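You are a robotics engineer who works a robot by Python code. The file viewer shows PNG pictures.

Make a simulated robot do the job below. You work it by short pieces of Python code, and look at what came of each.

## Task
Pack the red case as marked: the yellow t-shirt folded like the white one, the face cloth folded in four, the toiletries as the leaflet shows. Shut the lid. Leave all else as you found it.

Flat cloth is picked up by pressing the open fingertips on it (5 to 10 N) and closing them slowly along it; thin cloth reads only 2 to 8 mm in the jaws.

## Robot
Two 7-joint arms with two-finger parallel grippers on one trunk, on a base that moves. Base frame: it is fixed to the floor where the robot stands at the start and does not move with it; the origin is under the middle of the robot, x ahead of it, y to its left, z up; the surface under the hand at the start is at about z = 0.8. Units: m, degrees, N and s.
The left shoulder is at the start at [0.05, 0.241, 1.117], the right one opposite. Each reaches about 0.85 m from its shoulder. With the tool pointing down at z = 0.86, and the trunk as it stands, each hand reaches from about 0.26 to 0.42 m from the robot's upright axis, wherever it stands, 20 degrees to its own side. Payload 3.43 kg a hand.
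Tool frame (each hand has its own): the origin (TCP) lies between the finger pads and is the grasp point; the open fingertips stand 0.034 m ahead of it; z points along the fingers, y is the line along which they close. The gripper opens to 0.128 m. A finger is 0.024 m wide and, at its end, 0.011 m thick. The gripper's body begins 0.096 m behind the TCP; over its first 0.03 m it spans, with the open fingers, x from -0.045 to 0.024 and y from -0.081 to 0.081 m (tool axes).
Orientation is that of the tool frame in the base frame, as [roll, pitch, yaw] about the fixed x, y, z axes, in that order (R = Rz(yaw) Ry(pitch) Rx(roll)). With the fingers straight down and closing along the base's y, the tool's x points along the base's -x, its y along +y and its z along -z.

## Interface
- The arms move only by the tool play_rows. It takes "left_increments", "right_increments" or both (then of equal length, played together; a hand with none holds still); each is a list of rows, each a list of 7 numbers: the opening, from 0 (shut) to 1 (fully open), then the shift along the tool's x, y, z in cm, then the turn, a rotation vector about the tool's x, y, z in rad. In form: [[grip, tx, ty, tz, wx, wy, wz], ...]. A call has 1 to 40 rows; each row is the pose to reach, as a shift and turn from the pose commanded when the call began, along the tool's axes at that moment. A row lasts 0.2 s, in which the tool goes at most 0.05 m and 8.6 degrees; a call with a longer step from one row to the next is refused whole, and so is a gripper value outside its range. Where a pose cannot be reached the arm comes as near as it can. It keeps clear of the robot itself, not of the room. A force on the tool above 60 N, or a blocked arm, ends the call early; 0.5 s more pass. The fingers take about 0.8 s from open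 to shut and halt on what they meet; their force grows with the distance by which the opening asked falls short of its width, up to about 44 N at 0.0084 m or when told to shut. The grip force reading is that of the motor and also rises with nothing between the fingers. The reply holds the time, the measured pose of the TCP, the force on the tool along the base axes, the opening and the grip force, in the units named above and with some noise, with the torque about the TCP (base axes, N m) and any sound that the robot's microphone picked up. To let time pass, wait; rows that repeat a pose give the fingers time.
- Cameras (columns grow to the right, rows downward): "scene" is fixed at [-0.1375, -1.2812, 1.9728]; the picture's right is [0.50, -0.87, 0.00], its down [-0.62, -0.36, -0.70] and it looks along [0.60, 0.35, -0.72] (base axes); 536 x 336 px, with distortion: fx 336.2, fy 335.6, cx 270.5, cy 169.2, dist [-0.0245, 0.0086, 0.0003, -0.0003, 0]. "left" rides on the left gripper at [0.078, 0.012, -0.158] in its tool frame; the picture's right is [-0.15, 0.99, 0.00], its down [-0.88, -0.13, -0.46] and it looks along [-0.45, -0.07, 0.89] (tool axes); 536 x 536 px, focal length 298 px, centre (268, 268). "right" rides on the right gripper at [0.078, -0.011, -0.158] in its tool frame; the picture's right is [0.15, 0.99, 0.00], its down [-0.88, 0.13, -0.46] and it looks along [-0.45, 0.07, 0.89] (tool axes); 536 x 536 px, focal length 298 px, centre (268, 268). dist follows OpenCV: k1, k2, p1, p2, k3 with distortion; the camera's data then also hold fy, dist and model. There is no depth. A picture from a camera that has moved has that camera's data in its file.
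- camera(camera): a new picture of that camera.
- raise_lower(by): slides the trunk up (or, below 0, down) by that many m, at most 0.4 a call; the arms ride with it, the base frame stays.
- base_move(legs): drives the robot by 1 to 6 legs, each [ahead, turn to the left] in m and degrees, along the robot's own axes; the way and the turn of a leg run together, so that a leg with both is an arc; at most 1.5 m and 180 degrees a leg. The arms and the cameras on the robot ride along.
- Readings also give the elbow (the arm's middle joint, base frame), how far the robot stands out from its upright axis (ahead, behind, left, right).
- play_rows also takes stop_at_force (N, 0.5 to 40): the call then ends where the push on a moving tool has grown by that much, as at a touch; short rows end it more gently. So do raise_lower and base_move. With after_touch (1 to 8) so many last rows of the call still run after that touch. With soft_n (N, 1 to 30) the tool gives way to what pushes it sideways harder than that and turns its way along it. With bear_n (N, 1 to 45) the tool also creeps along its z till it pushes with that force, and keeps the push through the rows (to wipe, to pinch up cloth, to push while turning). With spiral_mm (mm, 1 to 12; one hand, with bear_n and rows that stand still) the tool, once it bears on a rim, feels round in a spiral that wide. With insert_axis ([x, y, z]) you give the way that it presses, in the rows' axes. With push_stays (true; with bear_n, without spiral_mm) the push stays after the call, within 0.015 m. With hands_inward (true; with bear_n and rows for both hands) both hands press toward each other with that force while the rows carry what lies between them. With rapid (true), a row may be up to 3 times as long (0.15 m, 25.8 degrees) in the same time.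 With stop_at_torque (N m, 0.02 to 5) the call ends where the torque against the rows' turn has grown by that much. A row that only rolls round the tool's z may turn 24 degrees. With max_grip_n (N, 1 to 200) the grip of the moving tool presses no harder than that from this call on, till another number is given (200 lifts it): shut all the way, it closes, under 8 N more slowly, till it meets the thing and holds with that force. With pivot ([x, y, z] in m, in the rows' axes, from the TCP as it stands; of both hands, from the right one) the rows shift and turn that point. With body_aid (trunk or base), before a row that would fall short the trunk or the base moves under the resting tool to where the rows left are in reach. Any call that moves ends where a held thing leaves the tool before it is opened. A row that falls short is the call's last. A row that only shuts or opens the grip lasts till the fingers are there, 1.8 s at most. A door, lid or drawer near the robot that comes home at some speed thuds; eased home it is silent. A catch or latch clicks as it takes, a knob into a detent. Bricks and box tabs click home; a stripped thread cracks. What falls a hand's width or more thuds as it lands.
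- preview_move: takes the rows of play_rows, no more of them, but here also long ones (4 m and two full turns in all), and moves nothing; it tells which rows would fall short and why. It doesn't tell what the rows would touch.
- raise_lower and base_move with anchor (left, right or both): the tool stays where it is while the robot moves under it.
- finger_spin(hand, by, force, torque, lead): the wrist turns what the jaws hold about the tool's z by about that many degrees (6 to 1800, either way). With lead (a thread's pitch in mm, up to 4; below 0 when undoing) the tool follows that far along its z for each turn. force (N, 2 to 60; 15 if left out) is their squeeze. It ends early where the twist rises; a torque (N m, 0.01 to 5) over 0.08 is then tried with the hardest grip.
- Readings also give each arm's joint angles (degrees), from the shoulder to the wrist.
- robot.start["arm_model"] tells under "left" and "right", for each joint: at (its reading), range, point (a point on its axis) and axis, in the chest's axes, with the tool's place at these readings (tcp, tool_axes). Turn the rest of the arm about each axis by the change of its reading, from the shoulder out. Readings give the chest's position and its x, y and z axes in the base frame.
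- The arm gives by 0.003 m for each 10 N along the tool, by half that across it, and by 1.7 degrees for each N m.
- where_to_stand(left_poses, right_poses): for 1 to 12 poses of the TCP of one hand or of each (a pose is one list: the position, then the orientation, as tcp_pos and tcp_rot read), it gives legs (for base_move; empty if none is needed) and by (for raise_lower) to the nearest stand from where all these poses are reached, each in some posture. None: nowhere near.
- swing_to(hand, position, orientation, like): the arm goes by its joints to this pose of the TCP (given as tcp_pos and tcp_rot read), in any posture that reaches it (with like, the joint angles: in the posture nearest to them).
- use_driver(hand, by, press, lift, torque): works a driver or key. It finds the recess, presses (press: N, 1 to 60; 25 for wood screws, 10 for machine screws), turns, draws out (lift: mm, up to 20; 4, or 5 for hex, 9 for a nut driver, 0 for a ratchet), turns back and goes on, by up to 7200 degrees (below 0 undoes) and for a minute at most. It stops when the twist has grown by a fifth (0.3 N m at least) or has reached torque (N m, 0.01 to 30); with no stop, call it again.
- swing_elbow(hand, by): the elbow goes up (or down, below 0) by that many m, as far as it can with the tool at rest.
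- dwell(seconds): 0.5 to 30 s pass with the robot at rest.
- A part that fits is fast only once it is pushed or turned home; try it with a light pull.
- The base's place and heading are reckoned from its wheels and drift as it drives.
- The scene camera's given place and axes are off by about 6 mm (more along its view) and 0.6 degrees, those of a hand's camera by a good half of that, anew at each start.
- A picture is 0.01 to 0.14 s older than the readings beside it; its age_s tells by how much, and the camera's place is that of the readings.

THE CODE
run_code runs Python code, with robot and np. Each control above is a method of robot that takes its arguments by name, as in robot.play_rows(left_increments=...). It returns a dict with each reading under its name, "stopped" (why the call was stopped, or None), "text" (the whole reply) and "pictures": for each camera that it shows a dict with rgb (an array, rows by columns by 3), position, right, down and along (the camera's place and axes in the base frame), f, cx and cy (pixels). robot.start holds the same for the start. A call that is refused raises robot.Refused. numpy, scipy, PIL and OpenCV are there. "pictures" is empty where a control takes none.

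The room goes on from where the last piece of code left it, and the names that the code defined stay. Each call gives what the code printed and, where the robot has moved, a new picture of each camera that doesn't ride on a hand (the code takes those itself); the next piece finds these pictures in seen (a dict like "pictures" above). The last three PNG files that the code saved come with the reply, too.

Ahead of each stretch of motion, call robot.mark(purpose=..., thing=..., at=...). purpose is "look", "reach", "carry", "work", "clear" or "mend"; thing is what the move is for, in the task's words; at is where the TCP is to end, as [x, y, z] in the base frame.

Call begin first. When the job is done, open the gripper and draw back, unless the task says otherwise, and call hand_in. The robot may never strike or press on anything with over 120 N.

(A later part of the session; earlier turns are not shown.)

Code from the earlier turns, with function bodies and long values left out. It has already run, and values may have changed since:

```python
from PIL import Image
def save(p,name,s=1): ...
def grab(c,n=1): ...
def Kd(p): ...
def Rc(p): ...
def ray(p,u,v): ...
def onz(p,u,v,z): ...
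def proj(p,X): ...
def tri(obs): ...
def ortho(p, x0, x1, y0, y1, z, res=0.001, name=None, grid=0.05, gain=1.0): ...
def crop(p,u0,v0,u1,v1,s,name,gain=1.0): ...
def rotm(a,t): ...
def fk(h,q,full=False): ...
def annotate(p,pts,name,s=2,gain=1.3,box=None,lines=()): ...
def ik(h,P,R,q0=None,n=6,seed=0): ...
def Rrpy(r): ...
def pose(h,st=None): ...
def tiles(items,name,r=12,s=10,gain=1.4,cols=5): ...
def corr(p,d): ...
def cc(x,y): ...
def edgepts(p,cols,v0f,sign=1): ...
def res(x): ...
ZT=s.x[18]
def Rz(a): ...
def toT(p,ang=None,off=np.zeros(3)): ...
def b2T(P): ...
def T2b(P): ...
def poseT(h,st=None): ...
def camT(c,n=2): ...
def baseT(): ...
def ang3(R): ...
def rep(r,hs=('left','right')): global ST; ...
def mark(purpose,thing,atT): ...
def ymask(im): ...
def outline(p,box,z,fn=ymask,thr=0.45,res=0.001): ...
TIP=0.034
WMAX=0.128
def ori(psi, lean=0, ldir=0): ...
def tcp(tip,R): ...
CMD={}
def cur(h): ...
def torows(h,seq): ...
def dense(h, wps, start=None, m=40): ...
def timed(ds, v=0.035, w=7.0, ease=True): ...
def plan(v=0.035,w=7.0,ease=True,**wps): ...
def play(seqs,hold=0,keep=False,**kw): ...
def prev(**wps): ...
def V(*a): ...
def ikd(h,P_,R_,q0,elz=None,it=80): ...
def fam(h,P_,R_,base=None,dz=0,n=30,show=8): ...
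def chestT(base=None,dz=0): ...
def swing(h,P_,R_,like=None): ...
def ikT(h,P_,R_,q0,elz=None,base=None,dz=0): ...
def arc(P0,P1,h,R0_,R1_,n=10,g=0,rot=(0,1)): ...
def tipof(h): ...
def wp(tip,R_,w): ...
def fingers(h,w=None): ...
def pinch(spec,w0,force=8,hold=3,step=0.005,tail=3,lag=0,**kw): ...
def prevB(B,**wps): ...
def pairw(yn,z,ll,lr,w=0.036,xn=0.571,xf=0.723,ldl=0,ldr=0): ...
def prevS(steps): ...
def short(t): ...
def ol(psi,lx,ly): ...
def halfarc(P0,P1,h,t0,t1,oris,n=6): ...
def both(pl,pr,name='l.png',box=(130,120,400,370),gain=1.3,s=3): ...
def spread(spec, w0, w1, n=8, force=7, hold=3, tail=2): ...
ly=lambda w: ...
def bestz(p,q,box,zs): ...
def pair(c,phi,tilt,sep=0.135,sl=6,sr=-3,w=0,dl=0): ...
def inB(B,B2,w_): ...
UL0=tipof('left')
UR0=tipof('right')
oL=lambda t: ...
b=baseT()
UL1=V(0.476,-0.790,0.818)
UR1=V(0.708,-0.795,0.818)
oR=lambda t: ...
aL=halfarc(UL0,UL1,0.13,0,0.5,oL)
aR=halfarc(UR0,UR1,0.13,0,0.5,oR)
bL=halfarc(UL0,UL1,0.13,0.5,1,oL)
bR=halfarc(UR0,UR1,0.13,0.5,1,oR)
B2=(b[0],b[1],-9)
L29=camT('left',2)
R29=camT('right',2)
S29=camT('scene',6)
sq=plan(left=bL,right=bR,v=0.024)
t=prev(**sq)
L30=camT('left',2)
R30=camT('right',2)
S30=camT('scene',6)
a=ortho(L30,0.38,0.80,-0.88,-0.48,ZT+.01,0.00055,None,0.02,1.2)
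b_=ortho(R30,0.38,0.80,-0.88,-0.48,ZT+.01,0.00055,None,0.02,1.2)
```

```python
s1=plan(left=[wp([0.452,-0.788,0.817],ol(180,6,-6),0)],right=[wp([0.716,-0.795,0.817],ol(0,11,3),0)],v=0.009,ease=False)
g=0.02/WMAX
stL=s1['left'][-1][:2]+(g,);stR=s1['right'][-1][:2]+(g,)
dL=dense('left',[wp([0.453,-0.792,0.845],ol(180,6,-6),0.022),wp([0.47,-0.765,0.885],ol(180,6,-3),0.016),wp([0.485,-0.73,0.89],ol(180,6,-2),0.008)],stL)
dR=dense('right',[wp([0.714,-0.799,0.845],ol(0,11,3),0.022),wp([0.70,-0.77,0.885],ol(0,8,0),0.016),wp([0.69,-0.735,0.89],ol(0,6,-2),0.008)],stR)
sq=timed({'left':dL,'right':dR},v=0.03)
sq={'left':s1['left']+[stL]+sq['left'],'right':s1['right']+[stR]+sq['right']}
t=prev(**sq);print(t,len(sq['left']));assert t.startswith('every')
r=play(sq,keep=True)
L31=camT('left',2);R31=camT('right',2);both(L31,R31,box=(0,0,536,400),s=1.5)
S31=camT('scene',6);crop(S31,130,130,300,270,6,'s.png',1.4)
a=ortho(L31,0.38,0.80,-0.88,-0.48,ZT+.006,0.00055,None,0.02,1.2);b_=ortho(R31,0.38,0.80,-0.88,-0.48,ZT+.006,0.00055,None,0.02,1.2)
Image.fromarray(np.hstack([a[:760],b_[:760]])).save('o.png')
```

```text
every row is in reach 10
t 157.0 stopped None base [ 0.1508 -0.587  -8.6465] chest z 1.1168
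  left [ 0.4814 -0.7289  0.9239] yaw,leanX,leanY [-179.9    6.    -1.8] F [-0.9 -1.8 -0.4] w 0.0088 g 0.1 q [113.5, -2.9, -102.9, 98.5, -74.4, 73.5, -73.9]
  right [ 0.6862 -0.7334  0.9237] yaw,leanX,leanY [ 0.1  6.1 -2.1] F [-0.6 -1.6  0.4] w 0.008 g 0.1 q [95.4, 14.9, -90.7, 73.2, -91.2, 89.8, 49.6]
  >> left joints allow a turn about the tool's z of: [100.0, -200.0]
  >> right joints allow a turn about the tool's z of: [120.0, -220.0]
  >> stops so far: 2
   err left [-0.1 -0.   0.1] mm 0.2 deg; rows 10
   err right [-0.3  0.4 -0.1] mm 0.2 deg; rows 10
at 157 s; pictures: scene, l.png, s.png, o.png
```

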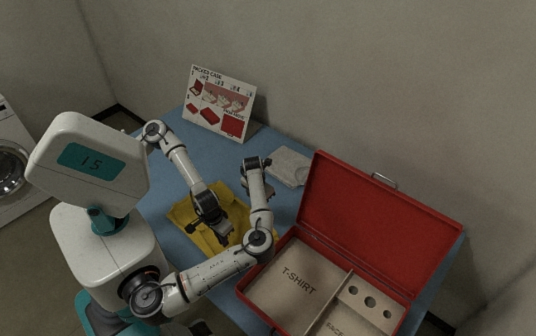

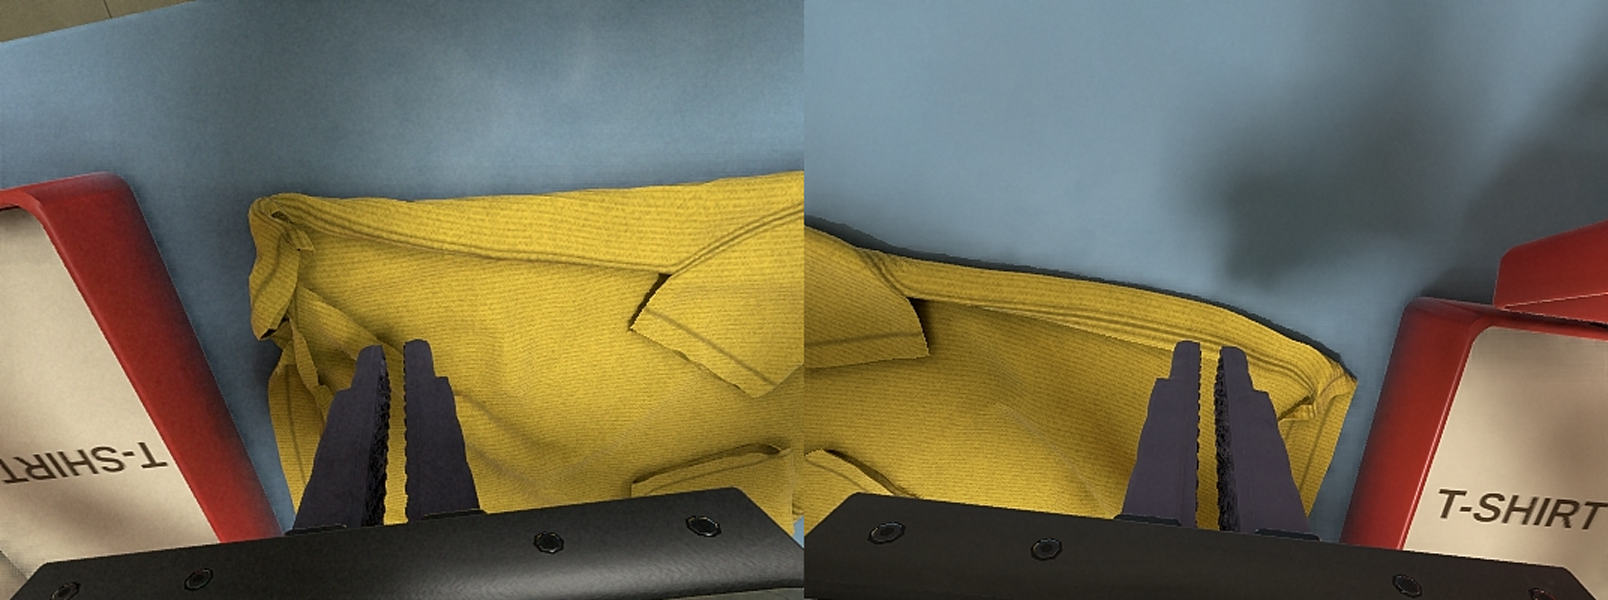

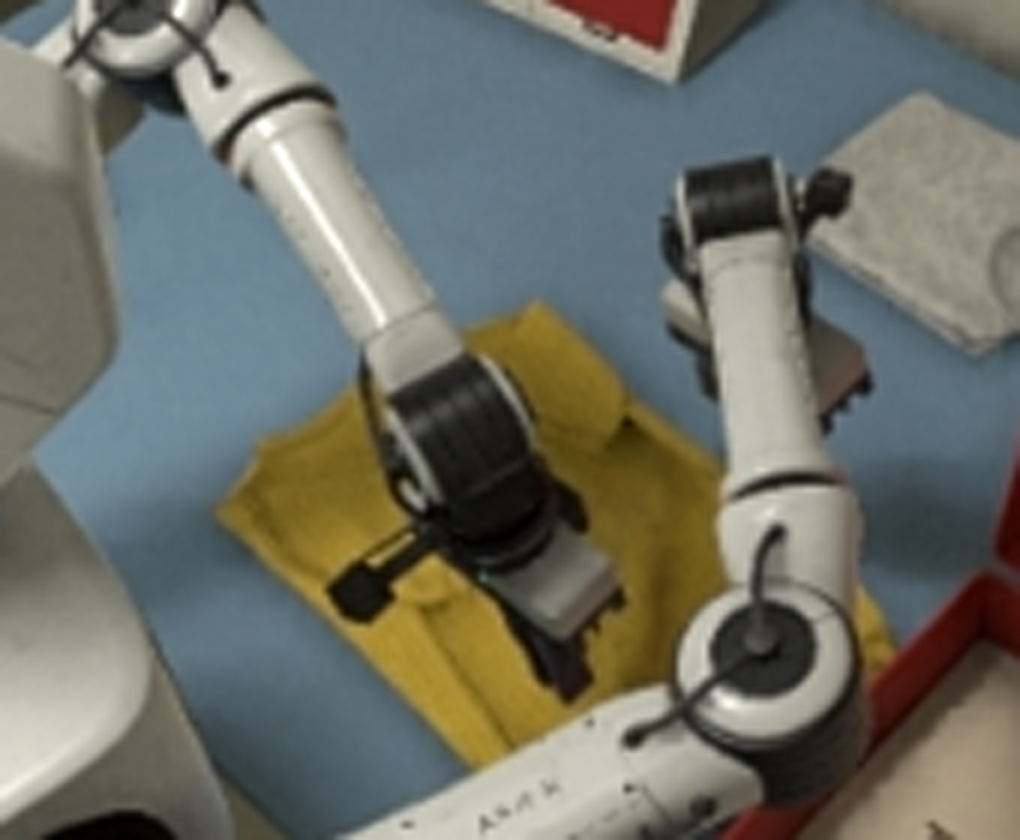

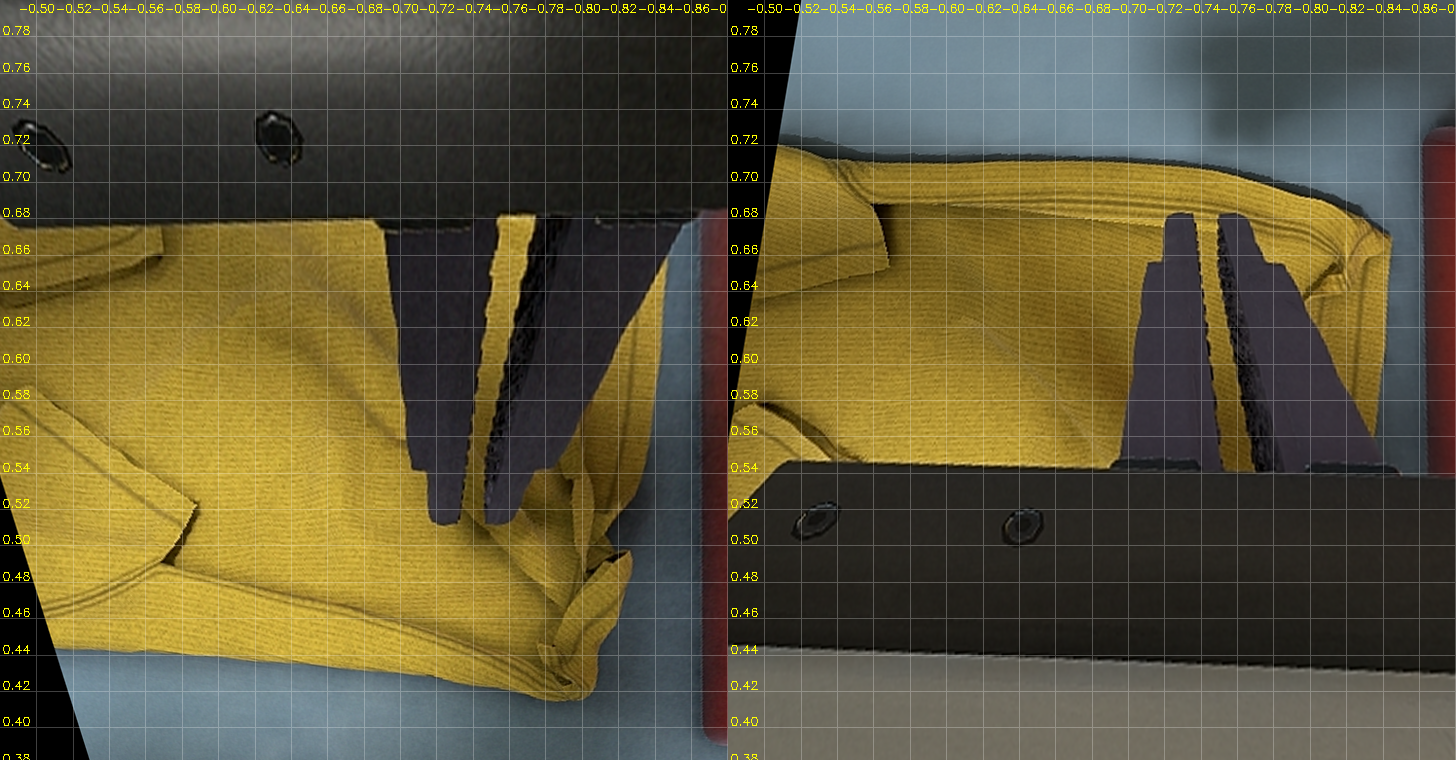

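```python
L31=camT('left',6)
ortho(L31,0.40,0.60,-0.87,-0.68,ZT+.008,0.00018,'o.png',0.02,1.4)
crop(L31,150,110,290,330,6,'l.png',1.4)
ortho(S31,0.36,0.80,-0.88,-0.30,ZT+.004,0.0005,'os.png',0.02,1.5);
```

```text
at 157 s; pictures: o.png, l.png, os.png
```

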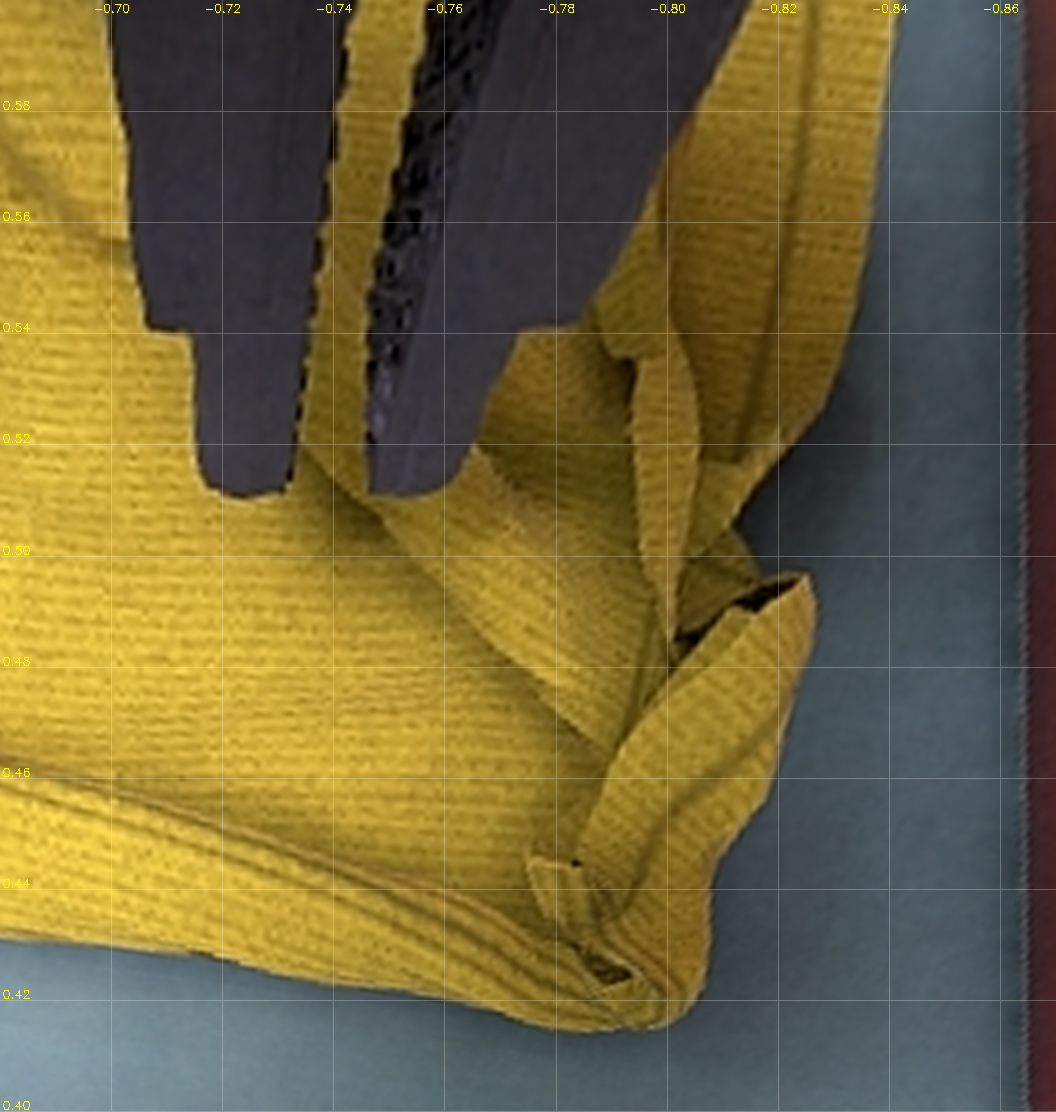

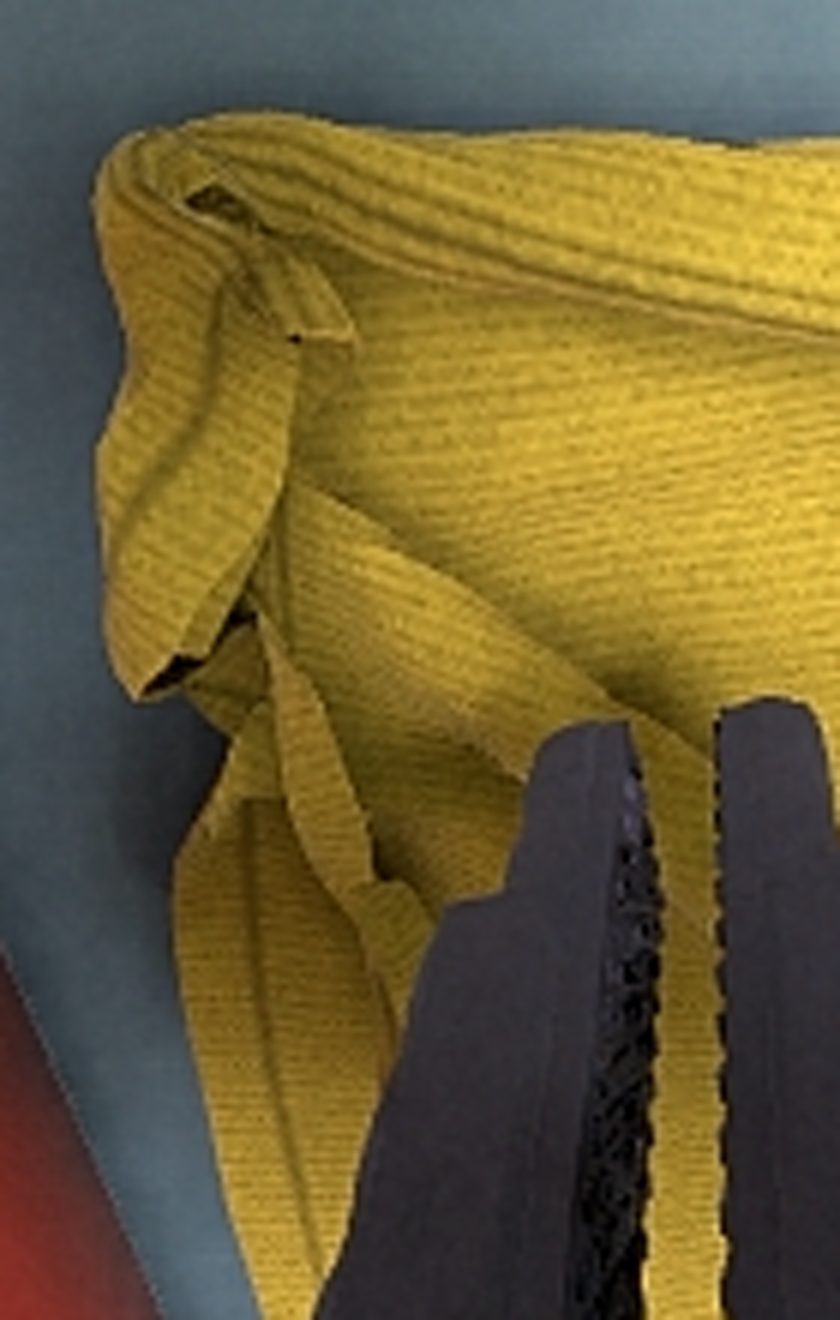

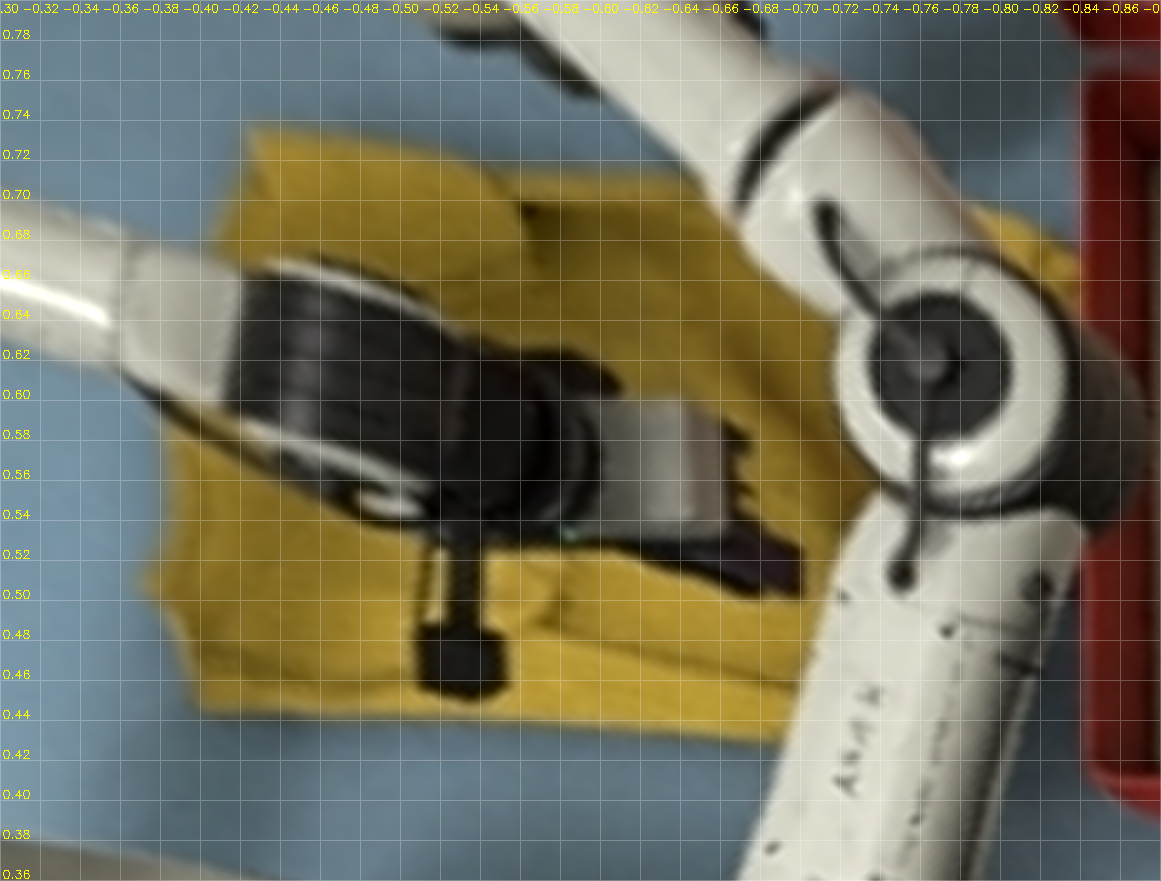

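```python
R31=camT('right',6)
ortho(R31,0.60,0.75,-0.87,-0.68,ZT+.006,0.00018,'o.png',0.02,1.4)
RL=ol(-90,0,-16);RR=ol(90,0,-6)
for RLa,RRa in ((ol(-135,3,-10),ol(45,3,-4)),):
  for ly_ in (-12,-18,-24):
    RL=ol(-90,0,ly_)
    L_=[wp([0.45,-0.745,0.87],RLa,.03),wp([0.427,-0.762,0.83],RL,.03),wp([0.427,-0.762,0.805],RL,.03),wp([0.44,-0.735,0.92],RL,0),wp([0.42,-0.735,0.92],RL,0),wp([0.42,-0.77,0.815],RL,0),wp([0.52,-0.77,0.815],RL,0)]
    R_=[wp([0.68,-0.77,0.87],RRa,.03),wp([0.675,-0.795,0.83],RR,.03),wp([0.675,-0.795,0.805],RR,.03),wp([0.69,-0.765,0.92],RR,0),wp([0.71,-0.765,0.92],RR,0),wp([0.71,-0.80,0.815],RR,0),wp([0.71,-0.80,0.815],RR,0)]
    print(ly_,short(prev(left=L_,right=R_)))
```

```text
-12 every row is in reach
-18 every row is in reach
-24 every row is in reach
at 157 s; pictures: scene, o.png
```

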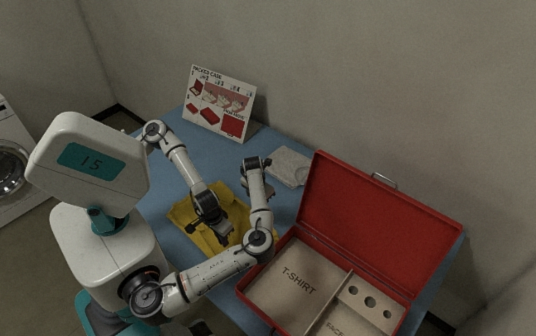

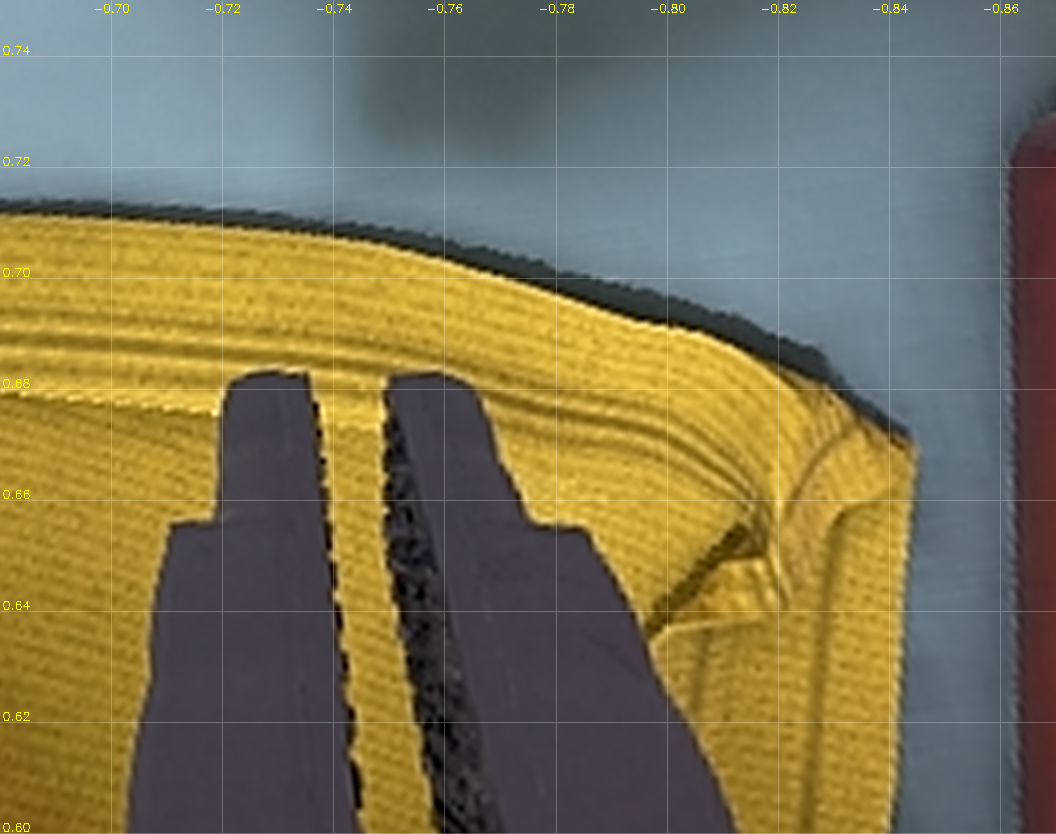

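```python
W5=0.028
RL=ori(-96,13,-96);RR=ori(76,4,-104);print(ang3(RL),ang3(RR))
tL=V(0.417,-0.766,0.810);tR=V(0.688,-0.805,0.808)
sq=plan(left=[wp([0.45,-0.745,0.87],ol(-135,3,-8),W5),wp(tL+[0.002,0.003,0.028],RL,W5),wp(tL,RL,W5)],right=[wp([0.688,-0.77,0.87],ol(42,3,-4),W5),wp(tR+[0,0.003,0.028],RR,W5),wp(tR,RR,W5)],v=0.022,w=8.2)
t=prev(**sq);print(t,len(sq['left']));assert t.startswith('every')
mark('mend','yellow t-shirt, side edges at the hem',(tL+tR)/2+[0,0,TIP])
r=play(sq,keep=True)
L32=camT('left',1);R32=camT('right',1);both(L32,R32,'a.png')
```

```text
[-96.   -1.3 -12.9] [76.  -1.  -3.9]
every row is in reach 14
t 160.1 stopped None base [ 0.1508 -0.587  -8.6465] chest z 1.1166
  left [ 0.4174 -0.7584  0.8434] yaw,leanX,leanY [-95.8  -1.3 -13. ] F [-0.2 -0.5 -0.5] w 0.0287 g 0.1 q [112.3, -7.6, -114.7, 106.4, -79.0, 46.2, 20.6]
  right [ 0.6884 -0.8027  0.8412] yaw,leanX,leanY [76.1 -0.8 -3.8] F [-1.1 -1.6  1.4] w 0.0283 g 0.1 q [88.0, 18.4, -94.4, 65.7, -92.1, 87.6, -37.3]
  >> left joints allow a turn about the tool's z of: [190.0, -110.0]
  >> right joints allow a turn about the tool's z of: [210.0, -130.0]
  >> stops so far: 2
   err left [-0.4  0.   0.3] mm 0.2 deg; rows 14
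   err right [-0.2 -0.  -0.7] mm 0.2 deg; rows 14
at 160 s; pictures: scene, a.png
```

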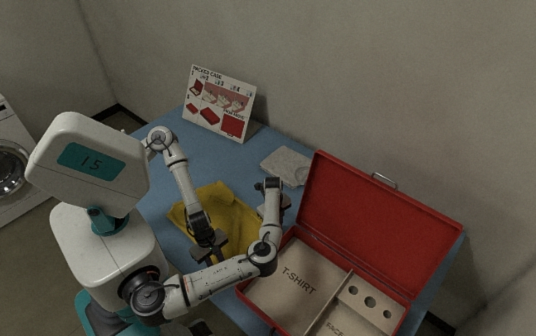

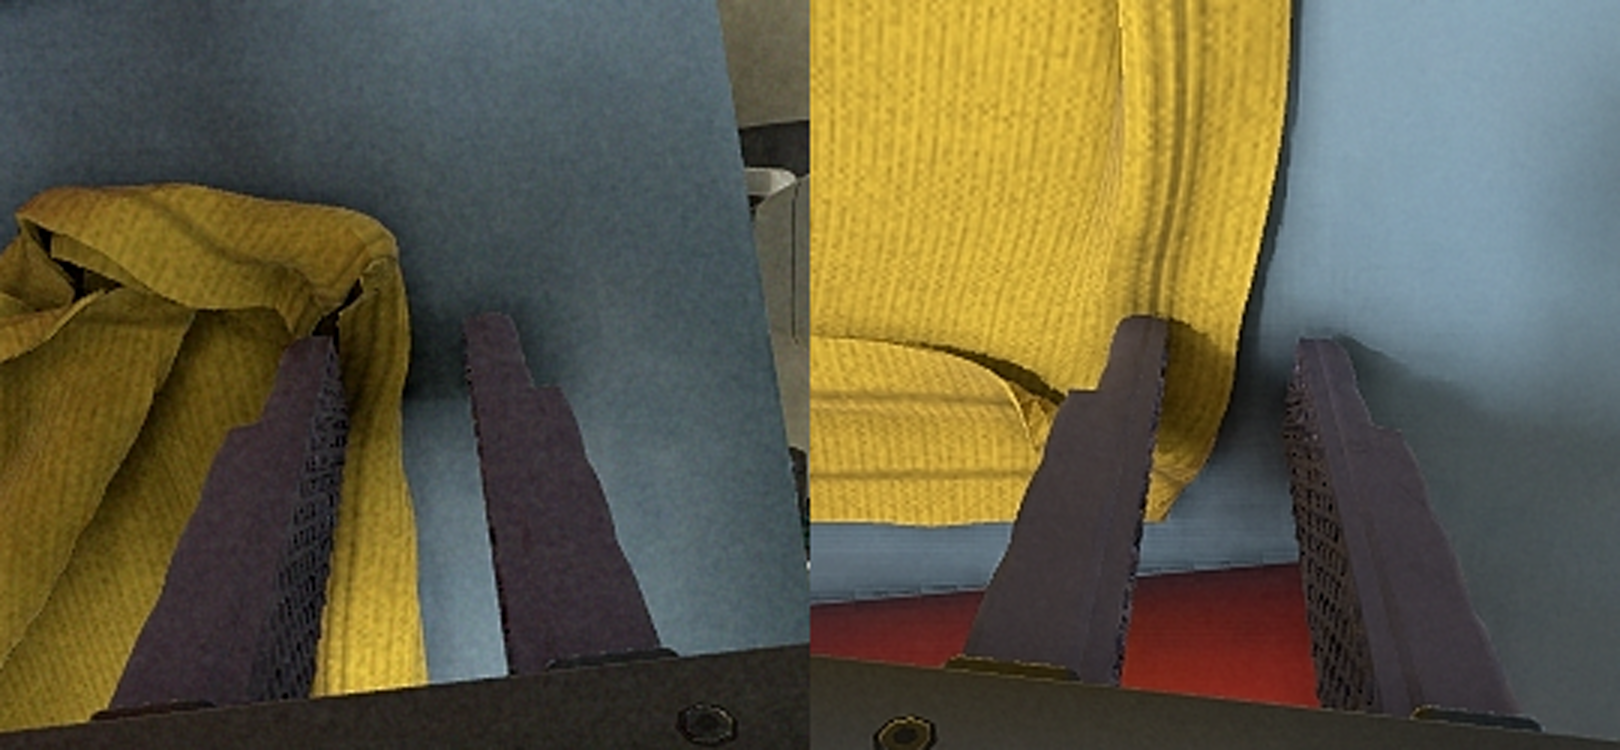

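```python
RL=rotm([0,1,0],np.radians(-3))@RL;RR=rotm([0,1,0],np.radians(3))@RR;print(ang3(RL),ang3(RR))
tL2=tL+[0.004,0,-0.001];tR2=tR+[-0.004,0,-0.001]
r=pinch({'left':(tcp(tL2,RL),RL,(-0.5,0,0)),'right':(tcp(tR2,RR),RR,(0.5,0,0))},W5,force=7,tail=4,step=0.004,hold=4)
L33=camT('left',2);R33=camT('right',2);both(L33,R33);print(tipof('left'),tipof('right'))
```

```text
[-96.7   1.6 -12.9] [76.2 -4.  -3.9]
t 163.0 stopped None base [ 0.1508 -0.587  -8.6465] chest z 1.1166
  left [ 0.415  -0.7606  0.8386] yaw,leanX,leanY [-96.5   1.9 -13. ] F [2.1 0.8 8.4] w 0.0035 g 5.0 q [114.0, -10.4, -115.7, 107.3, -83.0, 45.4, 25.9]
  right [ 0.6917 -0.8026  0.8357] yaw,leanX,leanY [76.6 -4.1 -3.5] F [-3.7 -2.3  6.6] w 0.0021 g 44.1 q [87.1, 15.1, -94.3, 58.4, -90.3, 89.7, -41.7]
  >> left joints allow a turn about the tool's z of: [190.0, -110.0]
  >> right joints allow a turn about the tool's z of: [210.0, -130.0]
  >> stops so far: 2
   err left [ 1.2 -2.2 -3.5] mm 0.4 deg; rows 12
   err right [-0.9  0.1 -5.1] mm 0.5 deg; rows 12
[ 0.41619244 -0.76826055  0.80549021] [ 0.68920151 -0.8047185   0.80185306]
at 163 s; pictures: scene, l.png
```

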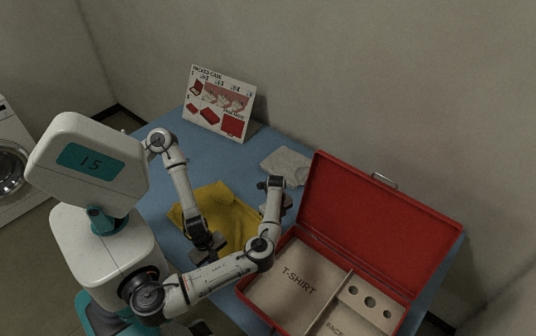

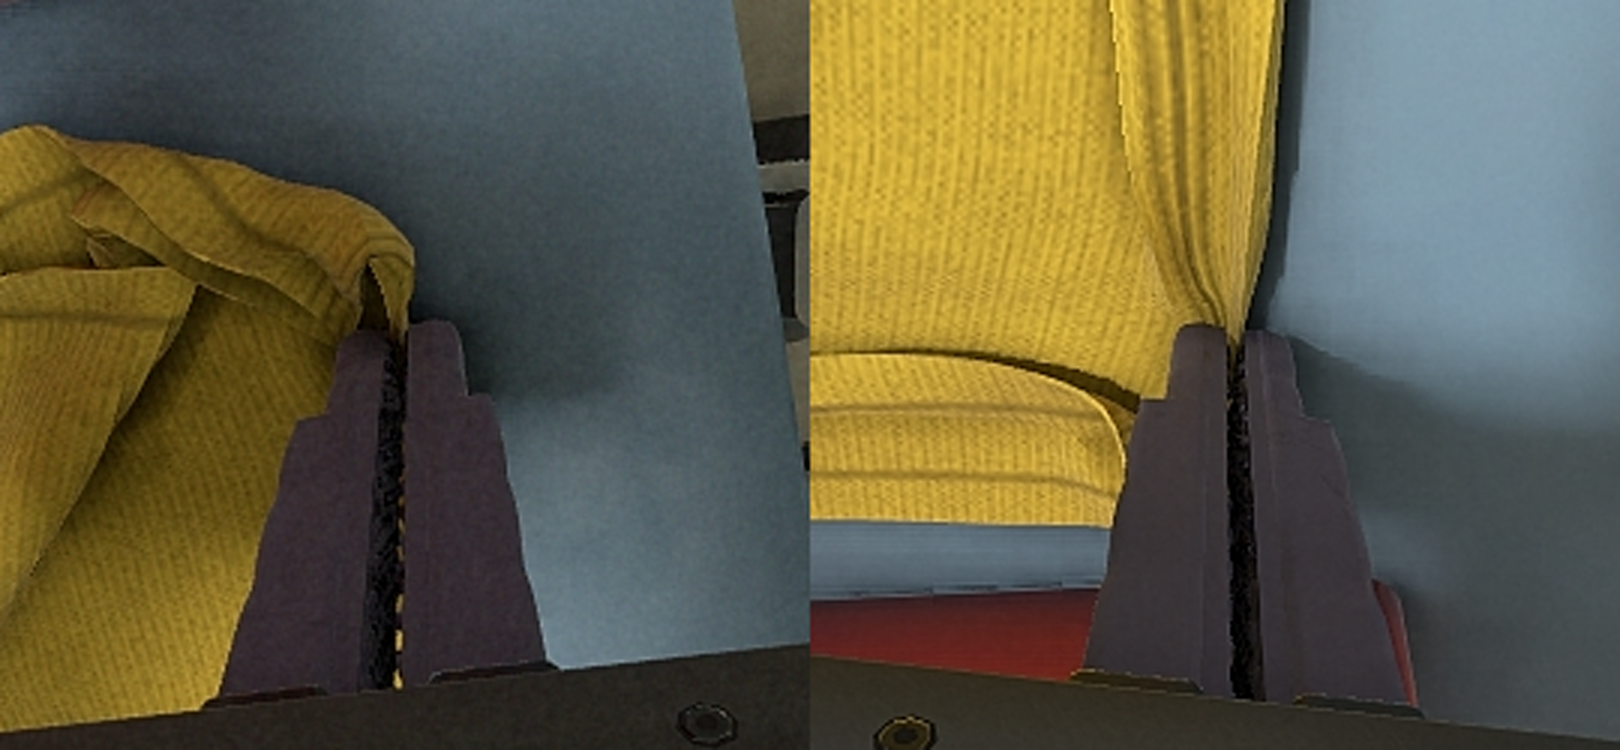

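```python
for h in('left','right'):
    P_,R_=poseT(h);CMD[h]=(P_+R_[:,2]*0.003,R_)
RL=ol(-90,0,-14);RR=ol(90,0,-6)
sq=plan(left=[wp([0.418,-0.762,0.85],RL,0),wp([0.418,-0.745,0.905],RL,0)],right=[wp([0.70,-0.80,0.83],RR,0),wp([0.712,-0.785,0.87],RR,0)],v=0.016)
t=prev(**sq);print(t,len(sq['left']));assert t.startswith('every')
mark('mend','yellow t-shirt, stretch the hem',[0.565,-0.765,0.92])
r=play(sq,hold=1,keep=True)
L34=camT('left',3);R34=camT('right',3);both(L34,R34,box=(0,0,536,400),s=1.5)
S34=camT('scene',6);crop(S34,150,150,300,280,7,'s.png',1.4)
```

```text
every row is in reach 9
t 168.0 stopped None base [ 0.1508 -0.587  -8.6465] chest z 1.1166
  left [ 0.4172 -0.7358  0.9377] yaw,leanX,leanY [-90.   -0.4 -13.9] F [ 0.9 -1.8 -1.9] w 0.0021 g 44.1 q [120.8, 1.7, -104.3, 112.1, -69.8, 54.9, 22.7]
  right [ 0.712  -0.7818  0.9022] yaw,leanX,leanY [89.5  0.  -6.6] F [-0.9 -3.  -1. ] w 0.0021 g 44.3 q [93.7, 10.6, -93.2, 56.2, -90.8, 93.8, -52.9]
  >> left joints allow a turn about the tool's z of: [200.0, -200.0]
  >> right joints allow a turn about the tool's z of: [220.0, -110.0]
  >> stops so far: 2
   err left [-0.8  1.  -0.3] mm 0.4 deg; rows 10
   err right [ 0.  -0.3 -1.6] mm 0.8 deg; rows 10
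at 168 s; pictures: scene, l.png, s.png
```

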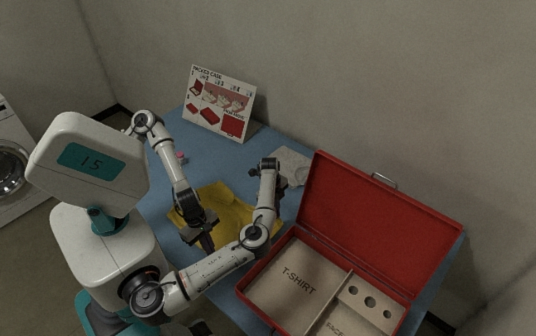

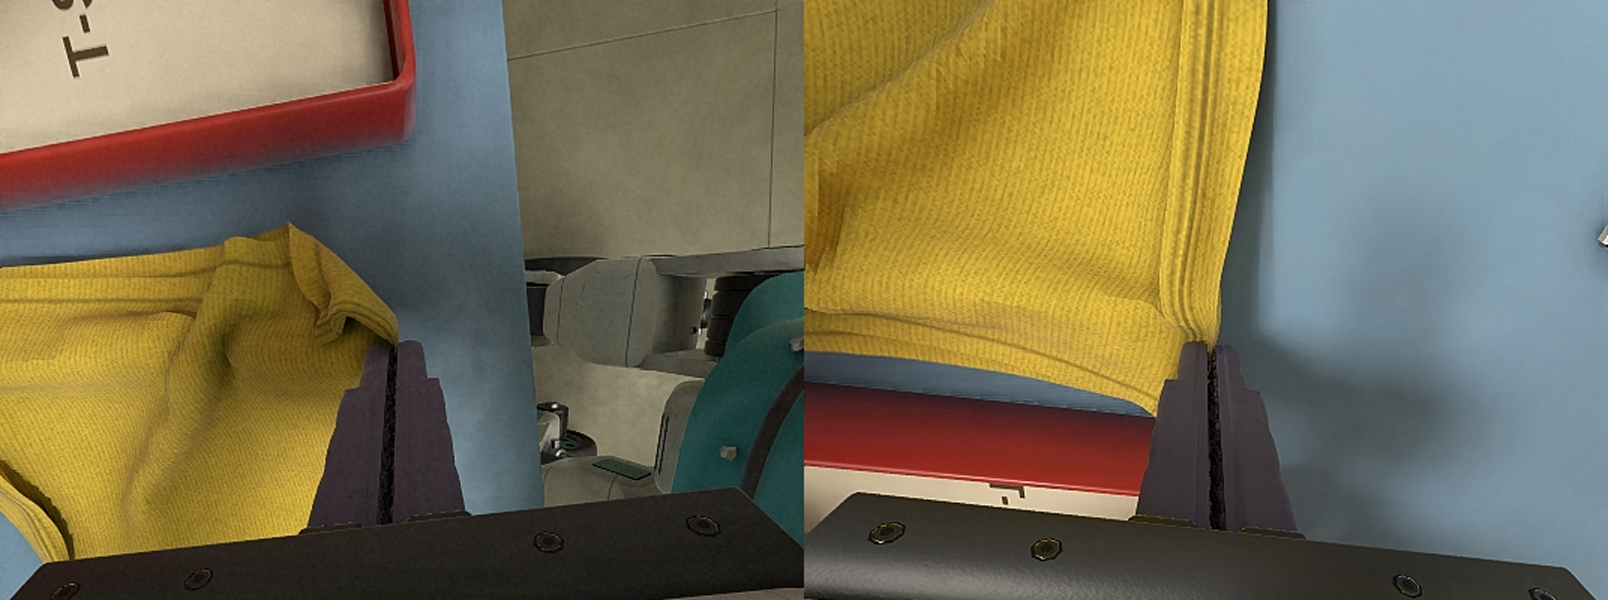

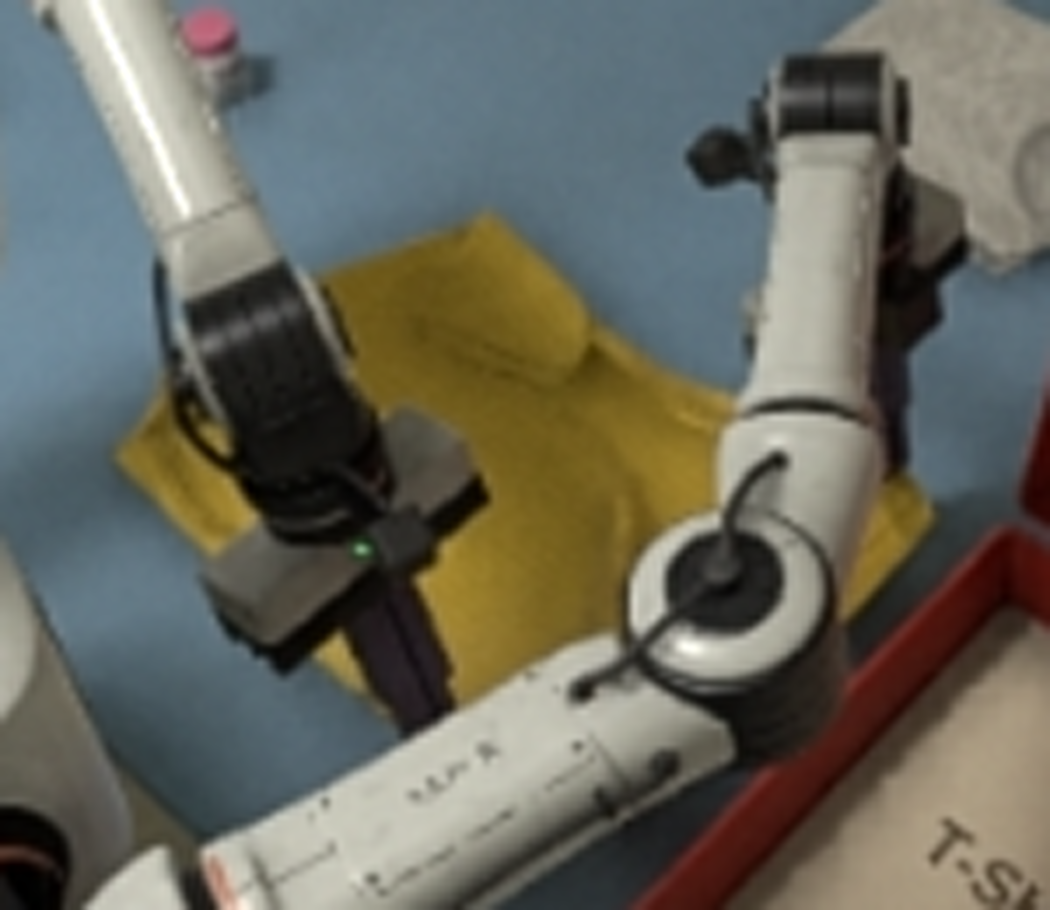

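```python
sq=plan(left=[wp([0.398,-0.752,0.875],RL,0),wp([0.386,-0.768,0.82],RL,0)],right=[wp([0.715,-0.789,0.85],RR,0),wp([0.716,-0.797,0.818],RR,0)],v=0.014)
t=prev(**sq);print(t,len(sq['left']));assert t.startswith('every')
r=play(sq,hold=1,keep=True)
L35=camT('left',3);R35=camT('right',3);both(L35,R35,box=(0,0,536,400),s=1.5)
a=ortho(L35,0.34,0.76,-0.88,-0.48,ZT+.006,0.00055,None,0.02,1.3);b_=ortho(R35,0.34,0.76,-0.88,-0.48,ZT+.006,0.00055,None,0.02,1.2)
Image.fromarray(np.hstack([a[:760],b_[:760]])).save('o.png')
S35=camT('scene',6);ortho(S35,0.34,0.80,-0.88,-0.30,ZT+.004,0.0005,'os.png',0.02,1.5);
```

```text
every row is in reach 9
t 170.5 stopped None base [ 0.1508 -0.587  -8.6465] chest z 1.117
  left [ 0.3848 -0.7586  0.8525] yaw,leanX,leanY [-89.9  -0.3 -13.9] F [ 1.7  0.4 -1.2] w 0.0021 g 44.3 q [116.5, -10.5, -113.4, 111.2, -81.6, 44.1, 35.5]
  right [ 0.7161 -0.794   0.8504] yaw,leanX,leanY [89.5 -0.1 -6.6] F [-1.3 -1.2 -0.5] w 0.0021 g 43.6 q [89.0, 11.1, -95.1, 54.7, -93.1, 88.9, -54.4]
  >> left joints allow a turn about the tool's z of: [200.0, -90.0]
  >> right joints allow a turn about the tool's z of: [230.0, -110.0]
  >> stops so far: 2
   err left [-1.2  1.2 -0.5] mm 0.3 deg; rows 10
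   err right [ 0.1 -0.5 -1.4] mm 0.8 deg; rows 10
at 171 s; pictures: scene, l.png, o.png, os.png
```

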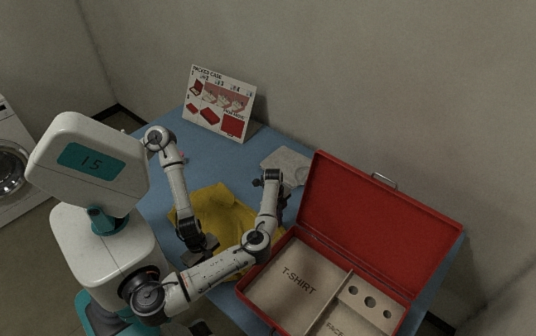

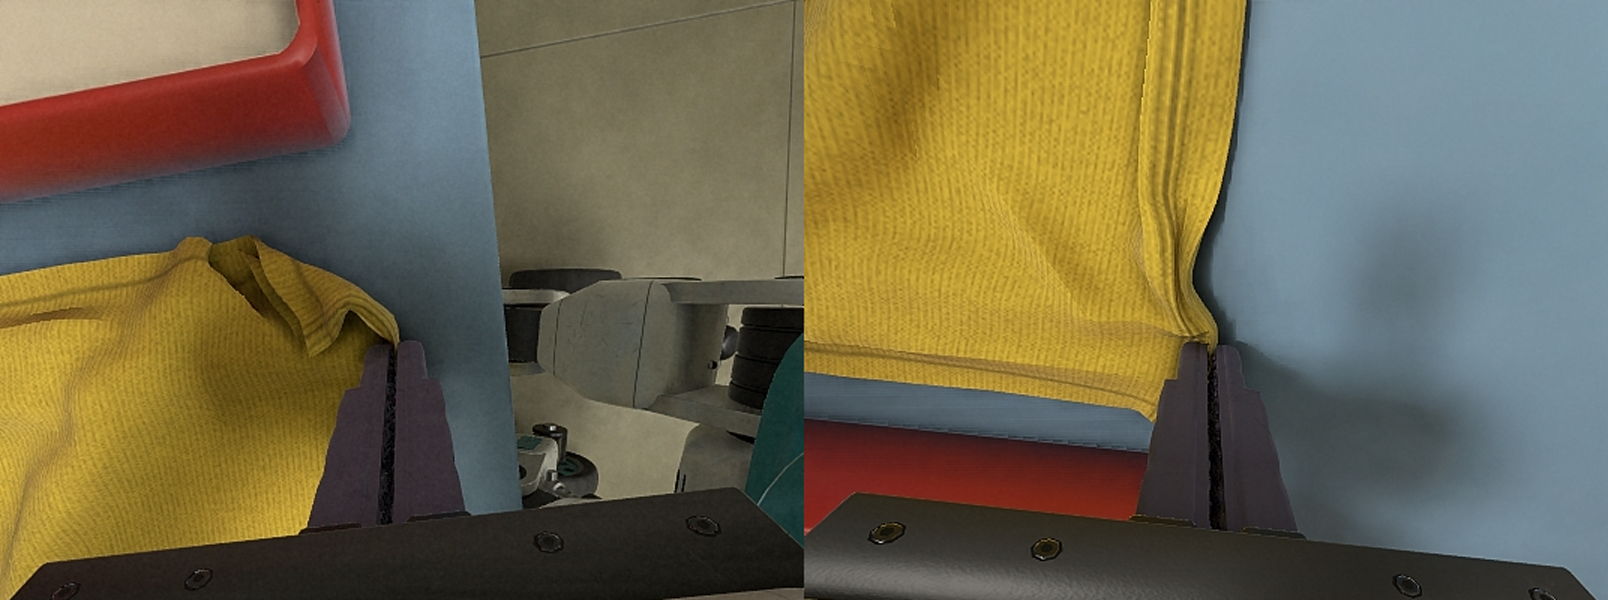

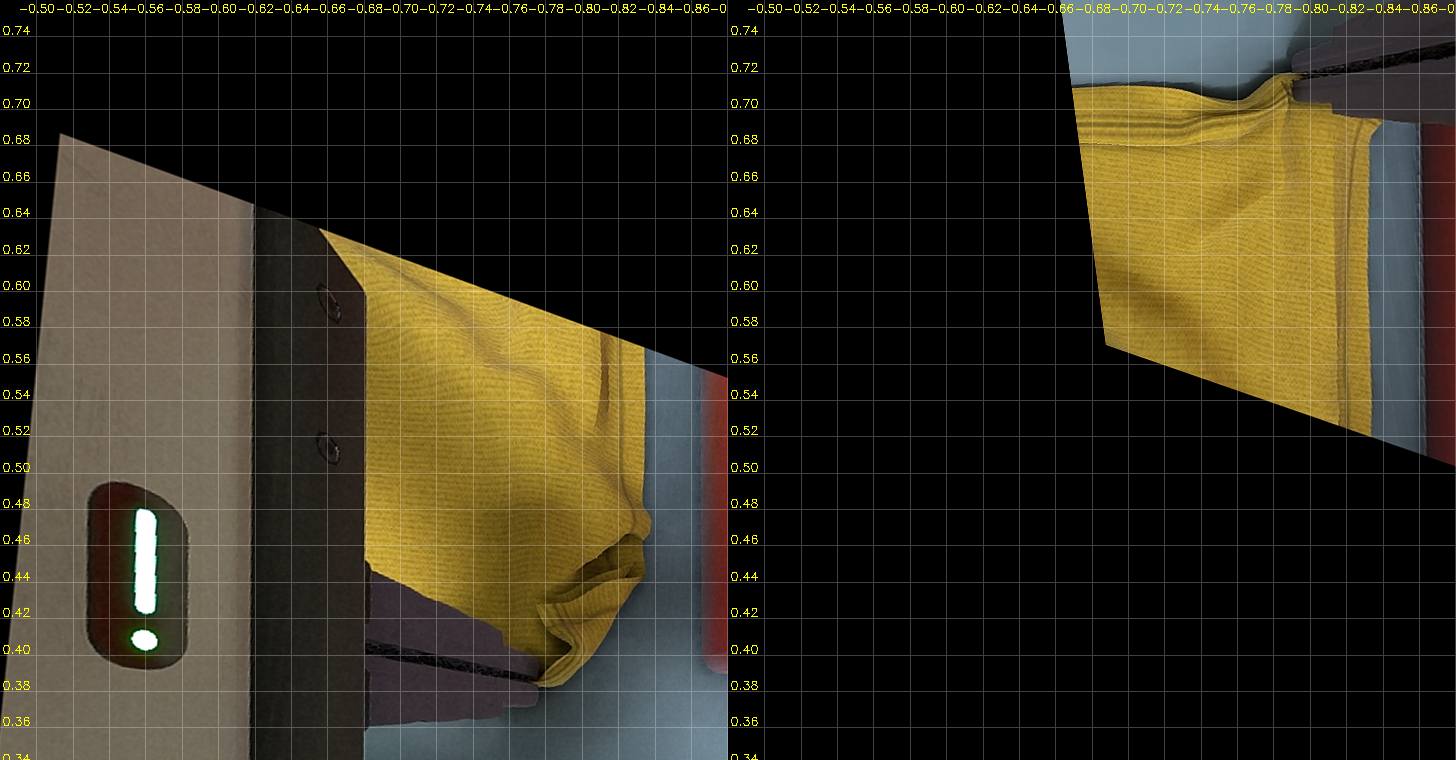

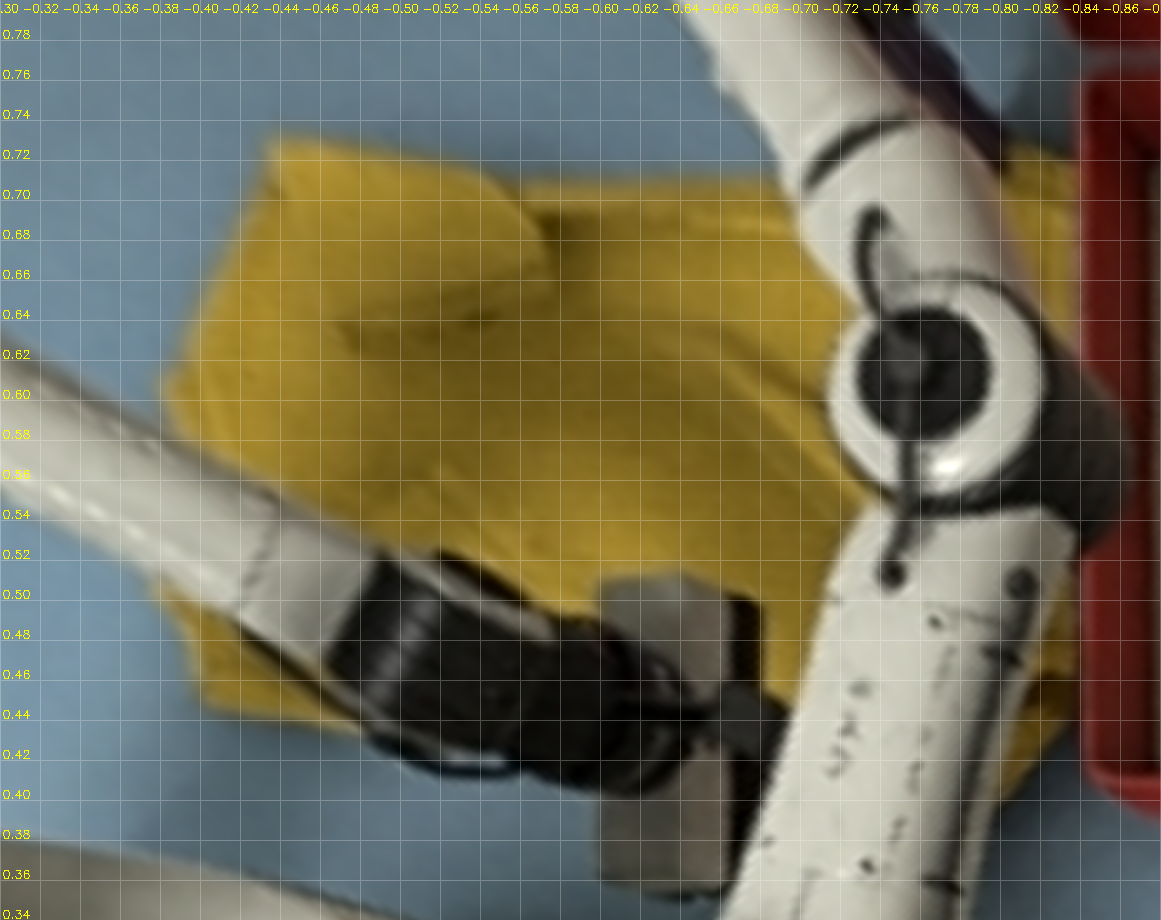

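```python
RR=ol(90,0,-4)
aR=arc(tipof('right'),V(0.585,-0.797,0.812),0.045,poseT('right')[1],RR)
sq=plan(right=aR,v=0.02)
t=prev(**sq);print(t,len(sq['right']));assert t.startswith('every')
mark('work','yellow t-shirt, far side in at the hem',aR[-1][0])
r=play(sq,hold=1,keep=True)
R36=camT('right',3)
ortho(R36,0.46,0.76,-0.88,-0.58,ZT+.006,0.0004,'o.png',0.02,1.2);save(R36,'r.png',1.5)
```

```text
every row is in reach 11
t 173.1 stopped None base [ 0.1508 -0.587  -8.6465] chest z 1.117
  right [ 0.5853 -0.7943  0.8443] yaw,leanX,leanY [89.7  0.2 -4.6] F [ 0.1 -1.6  1.4] w 0.0021 g 43.8 q [88.6, 31.4, -95.0, 98.3, -94.5, 88.4, -31.1]
  >> right joints allow a turn about the tool's z of: [200.0, -140.0]
  >> stops so far: 2
   err right [ 0.3  0.3 -1.6] mm 0.7 deg; rows 12
at 173 s; pictures: scene, o.png, r.png
```

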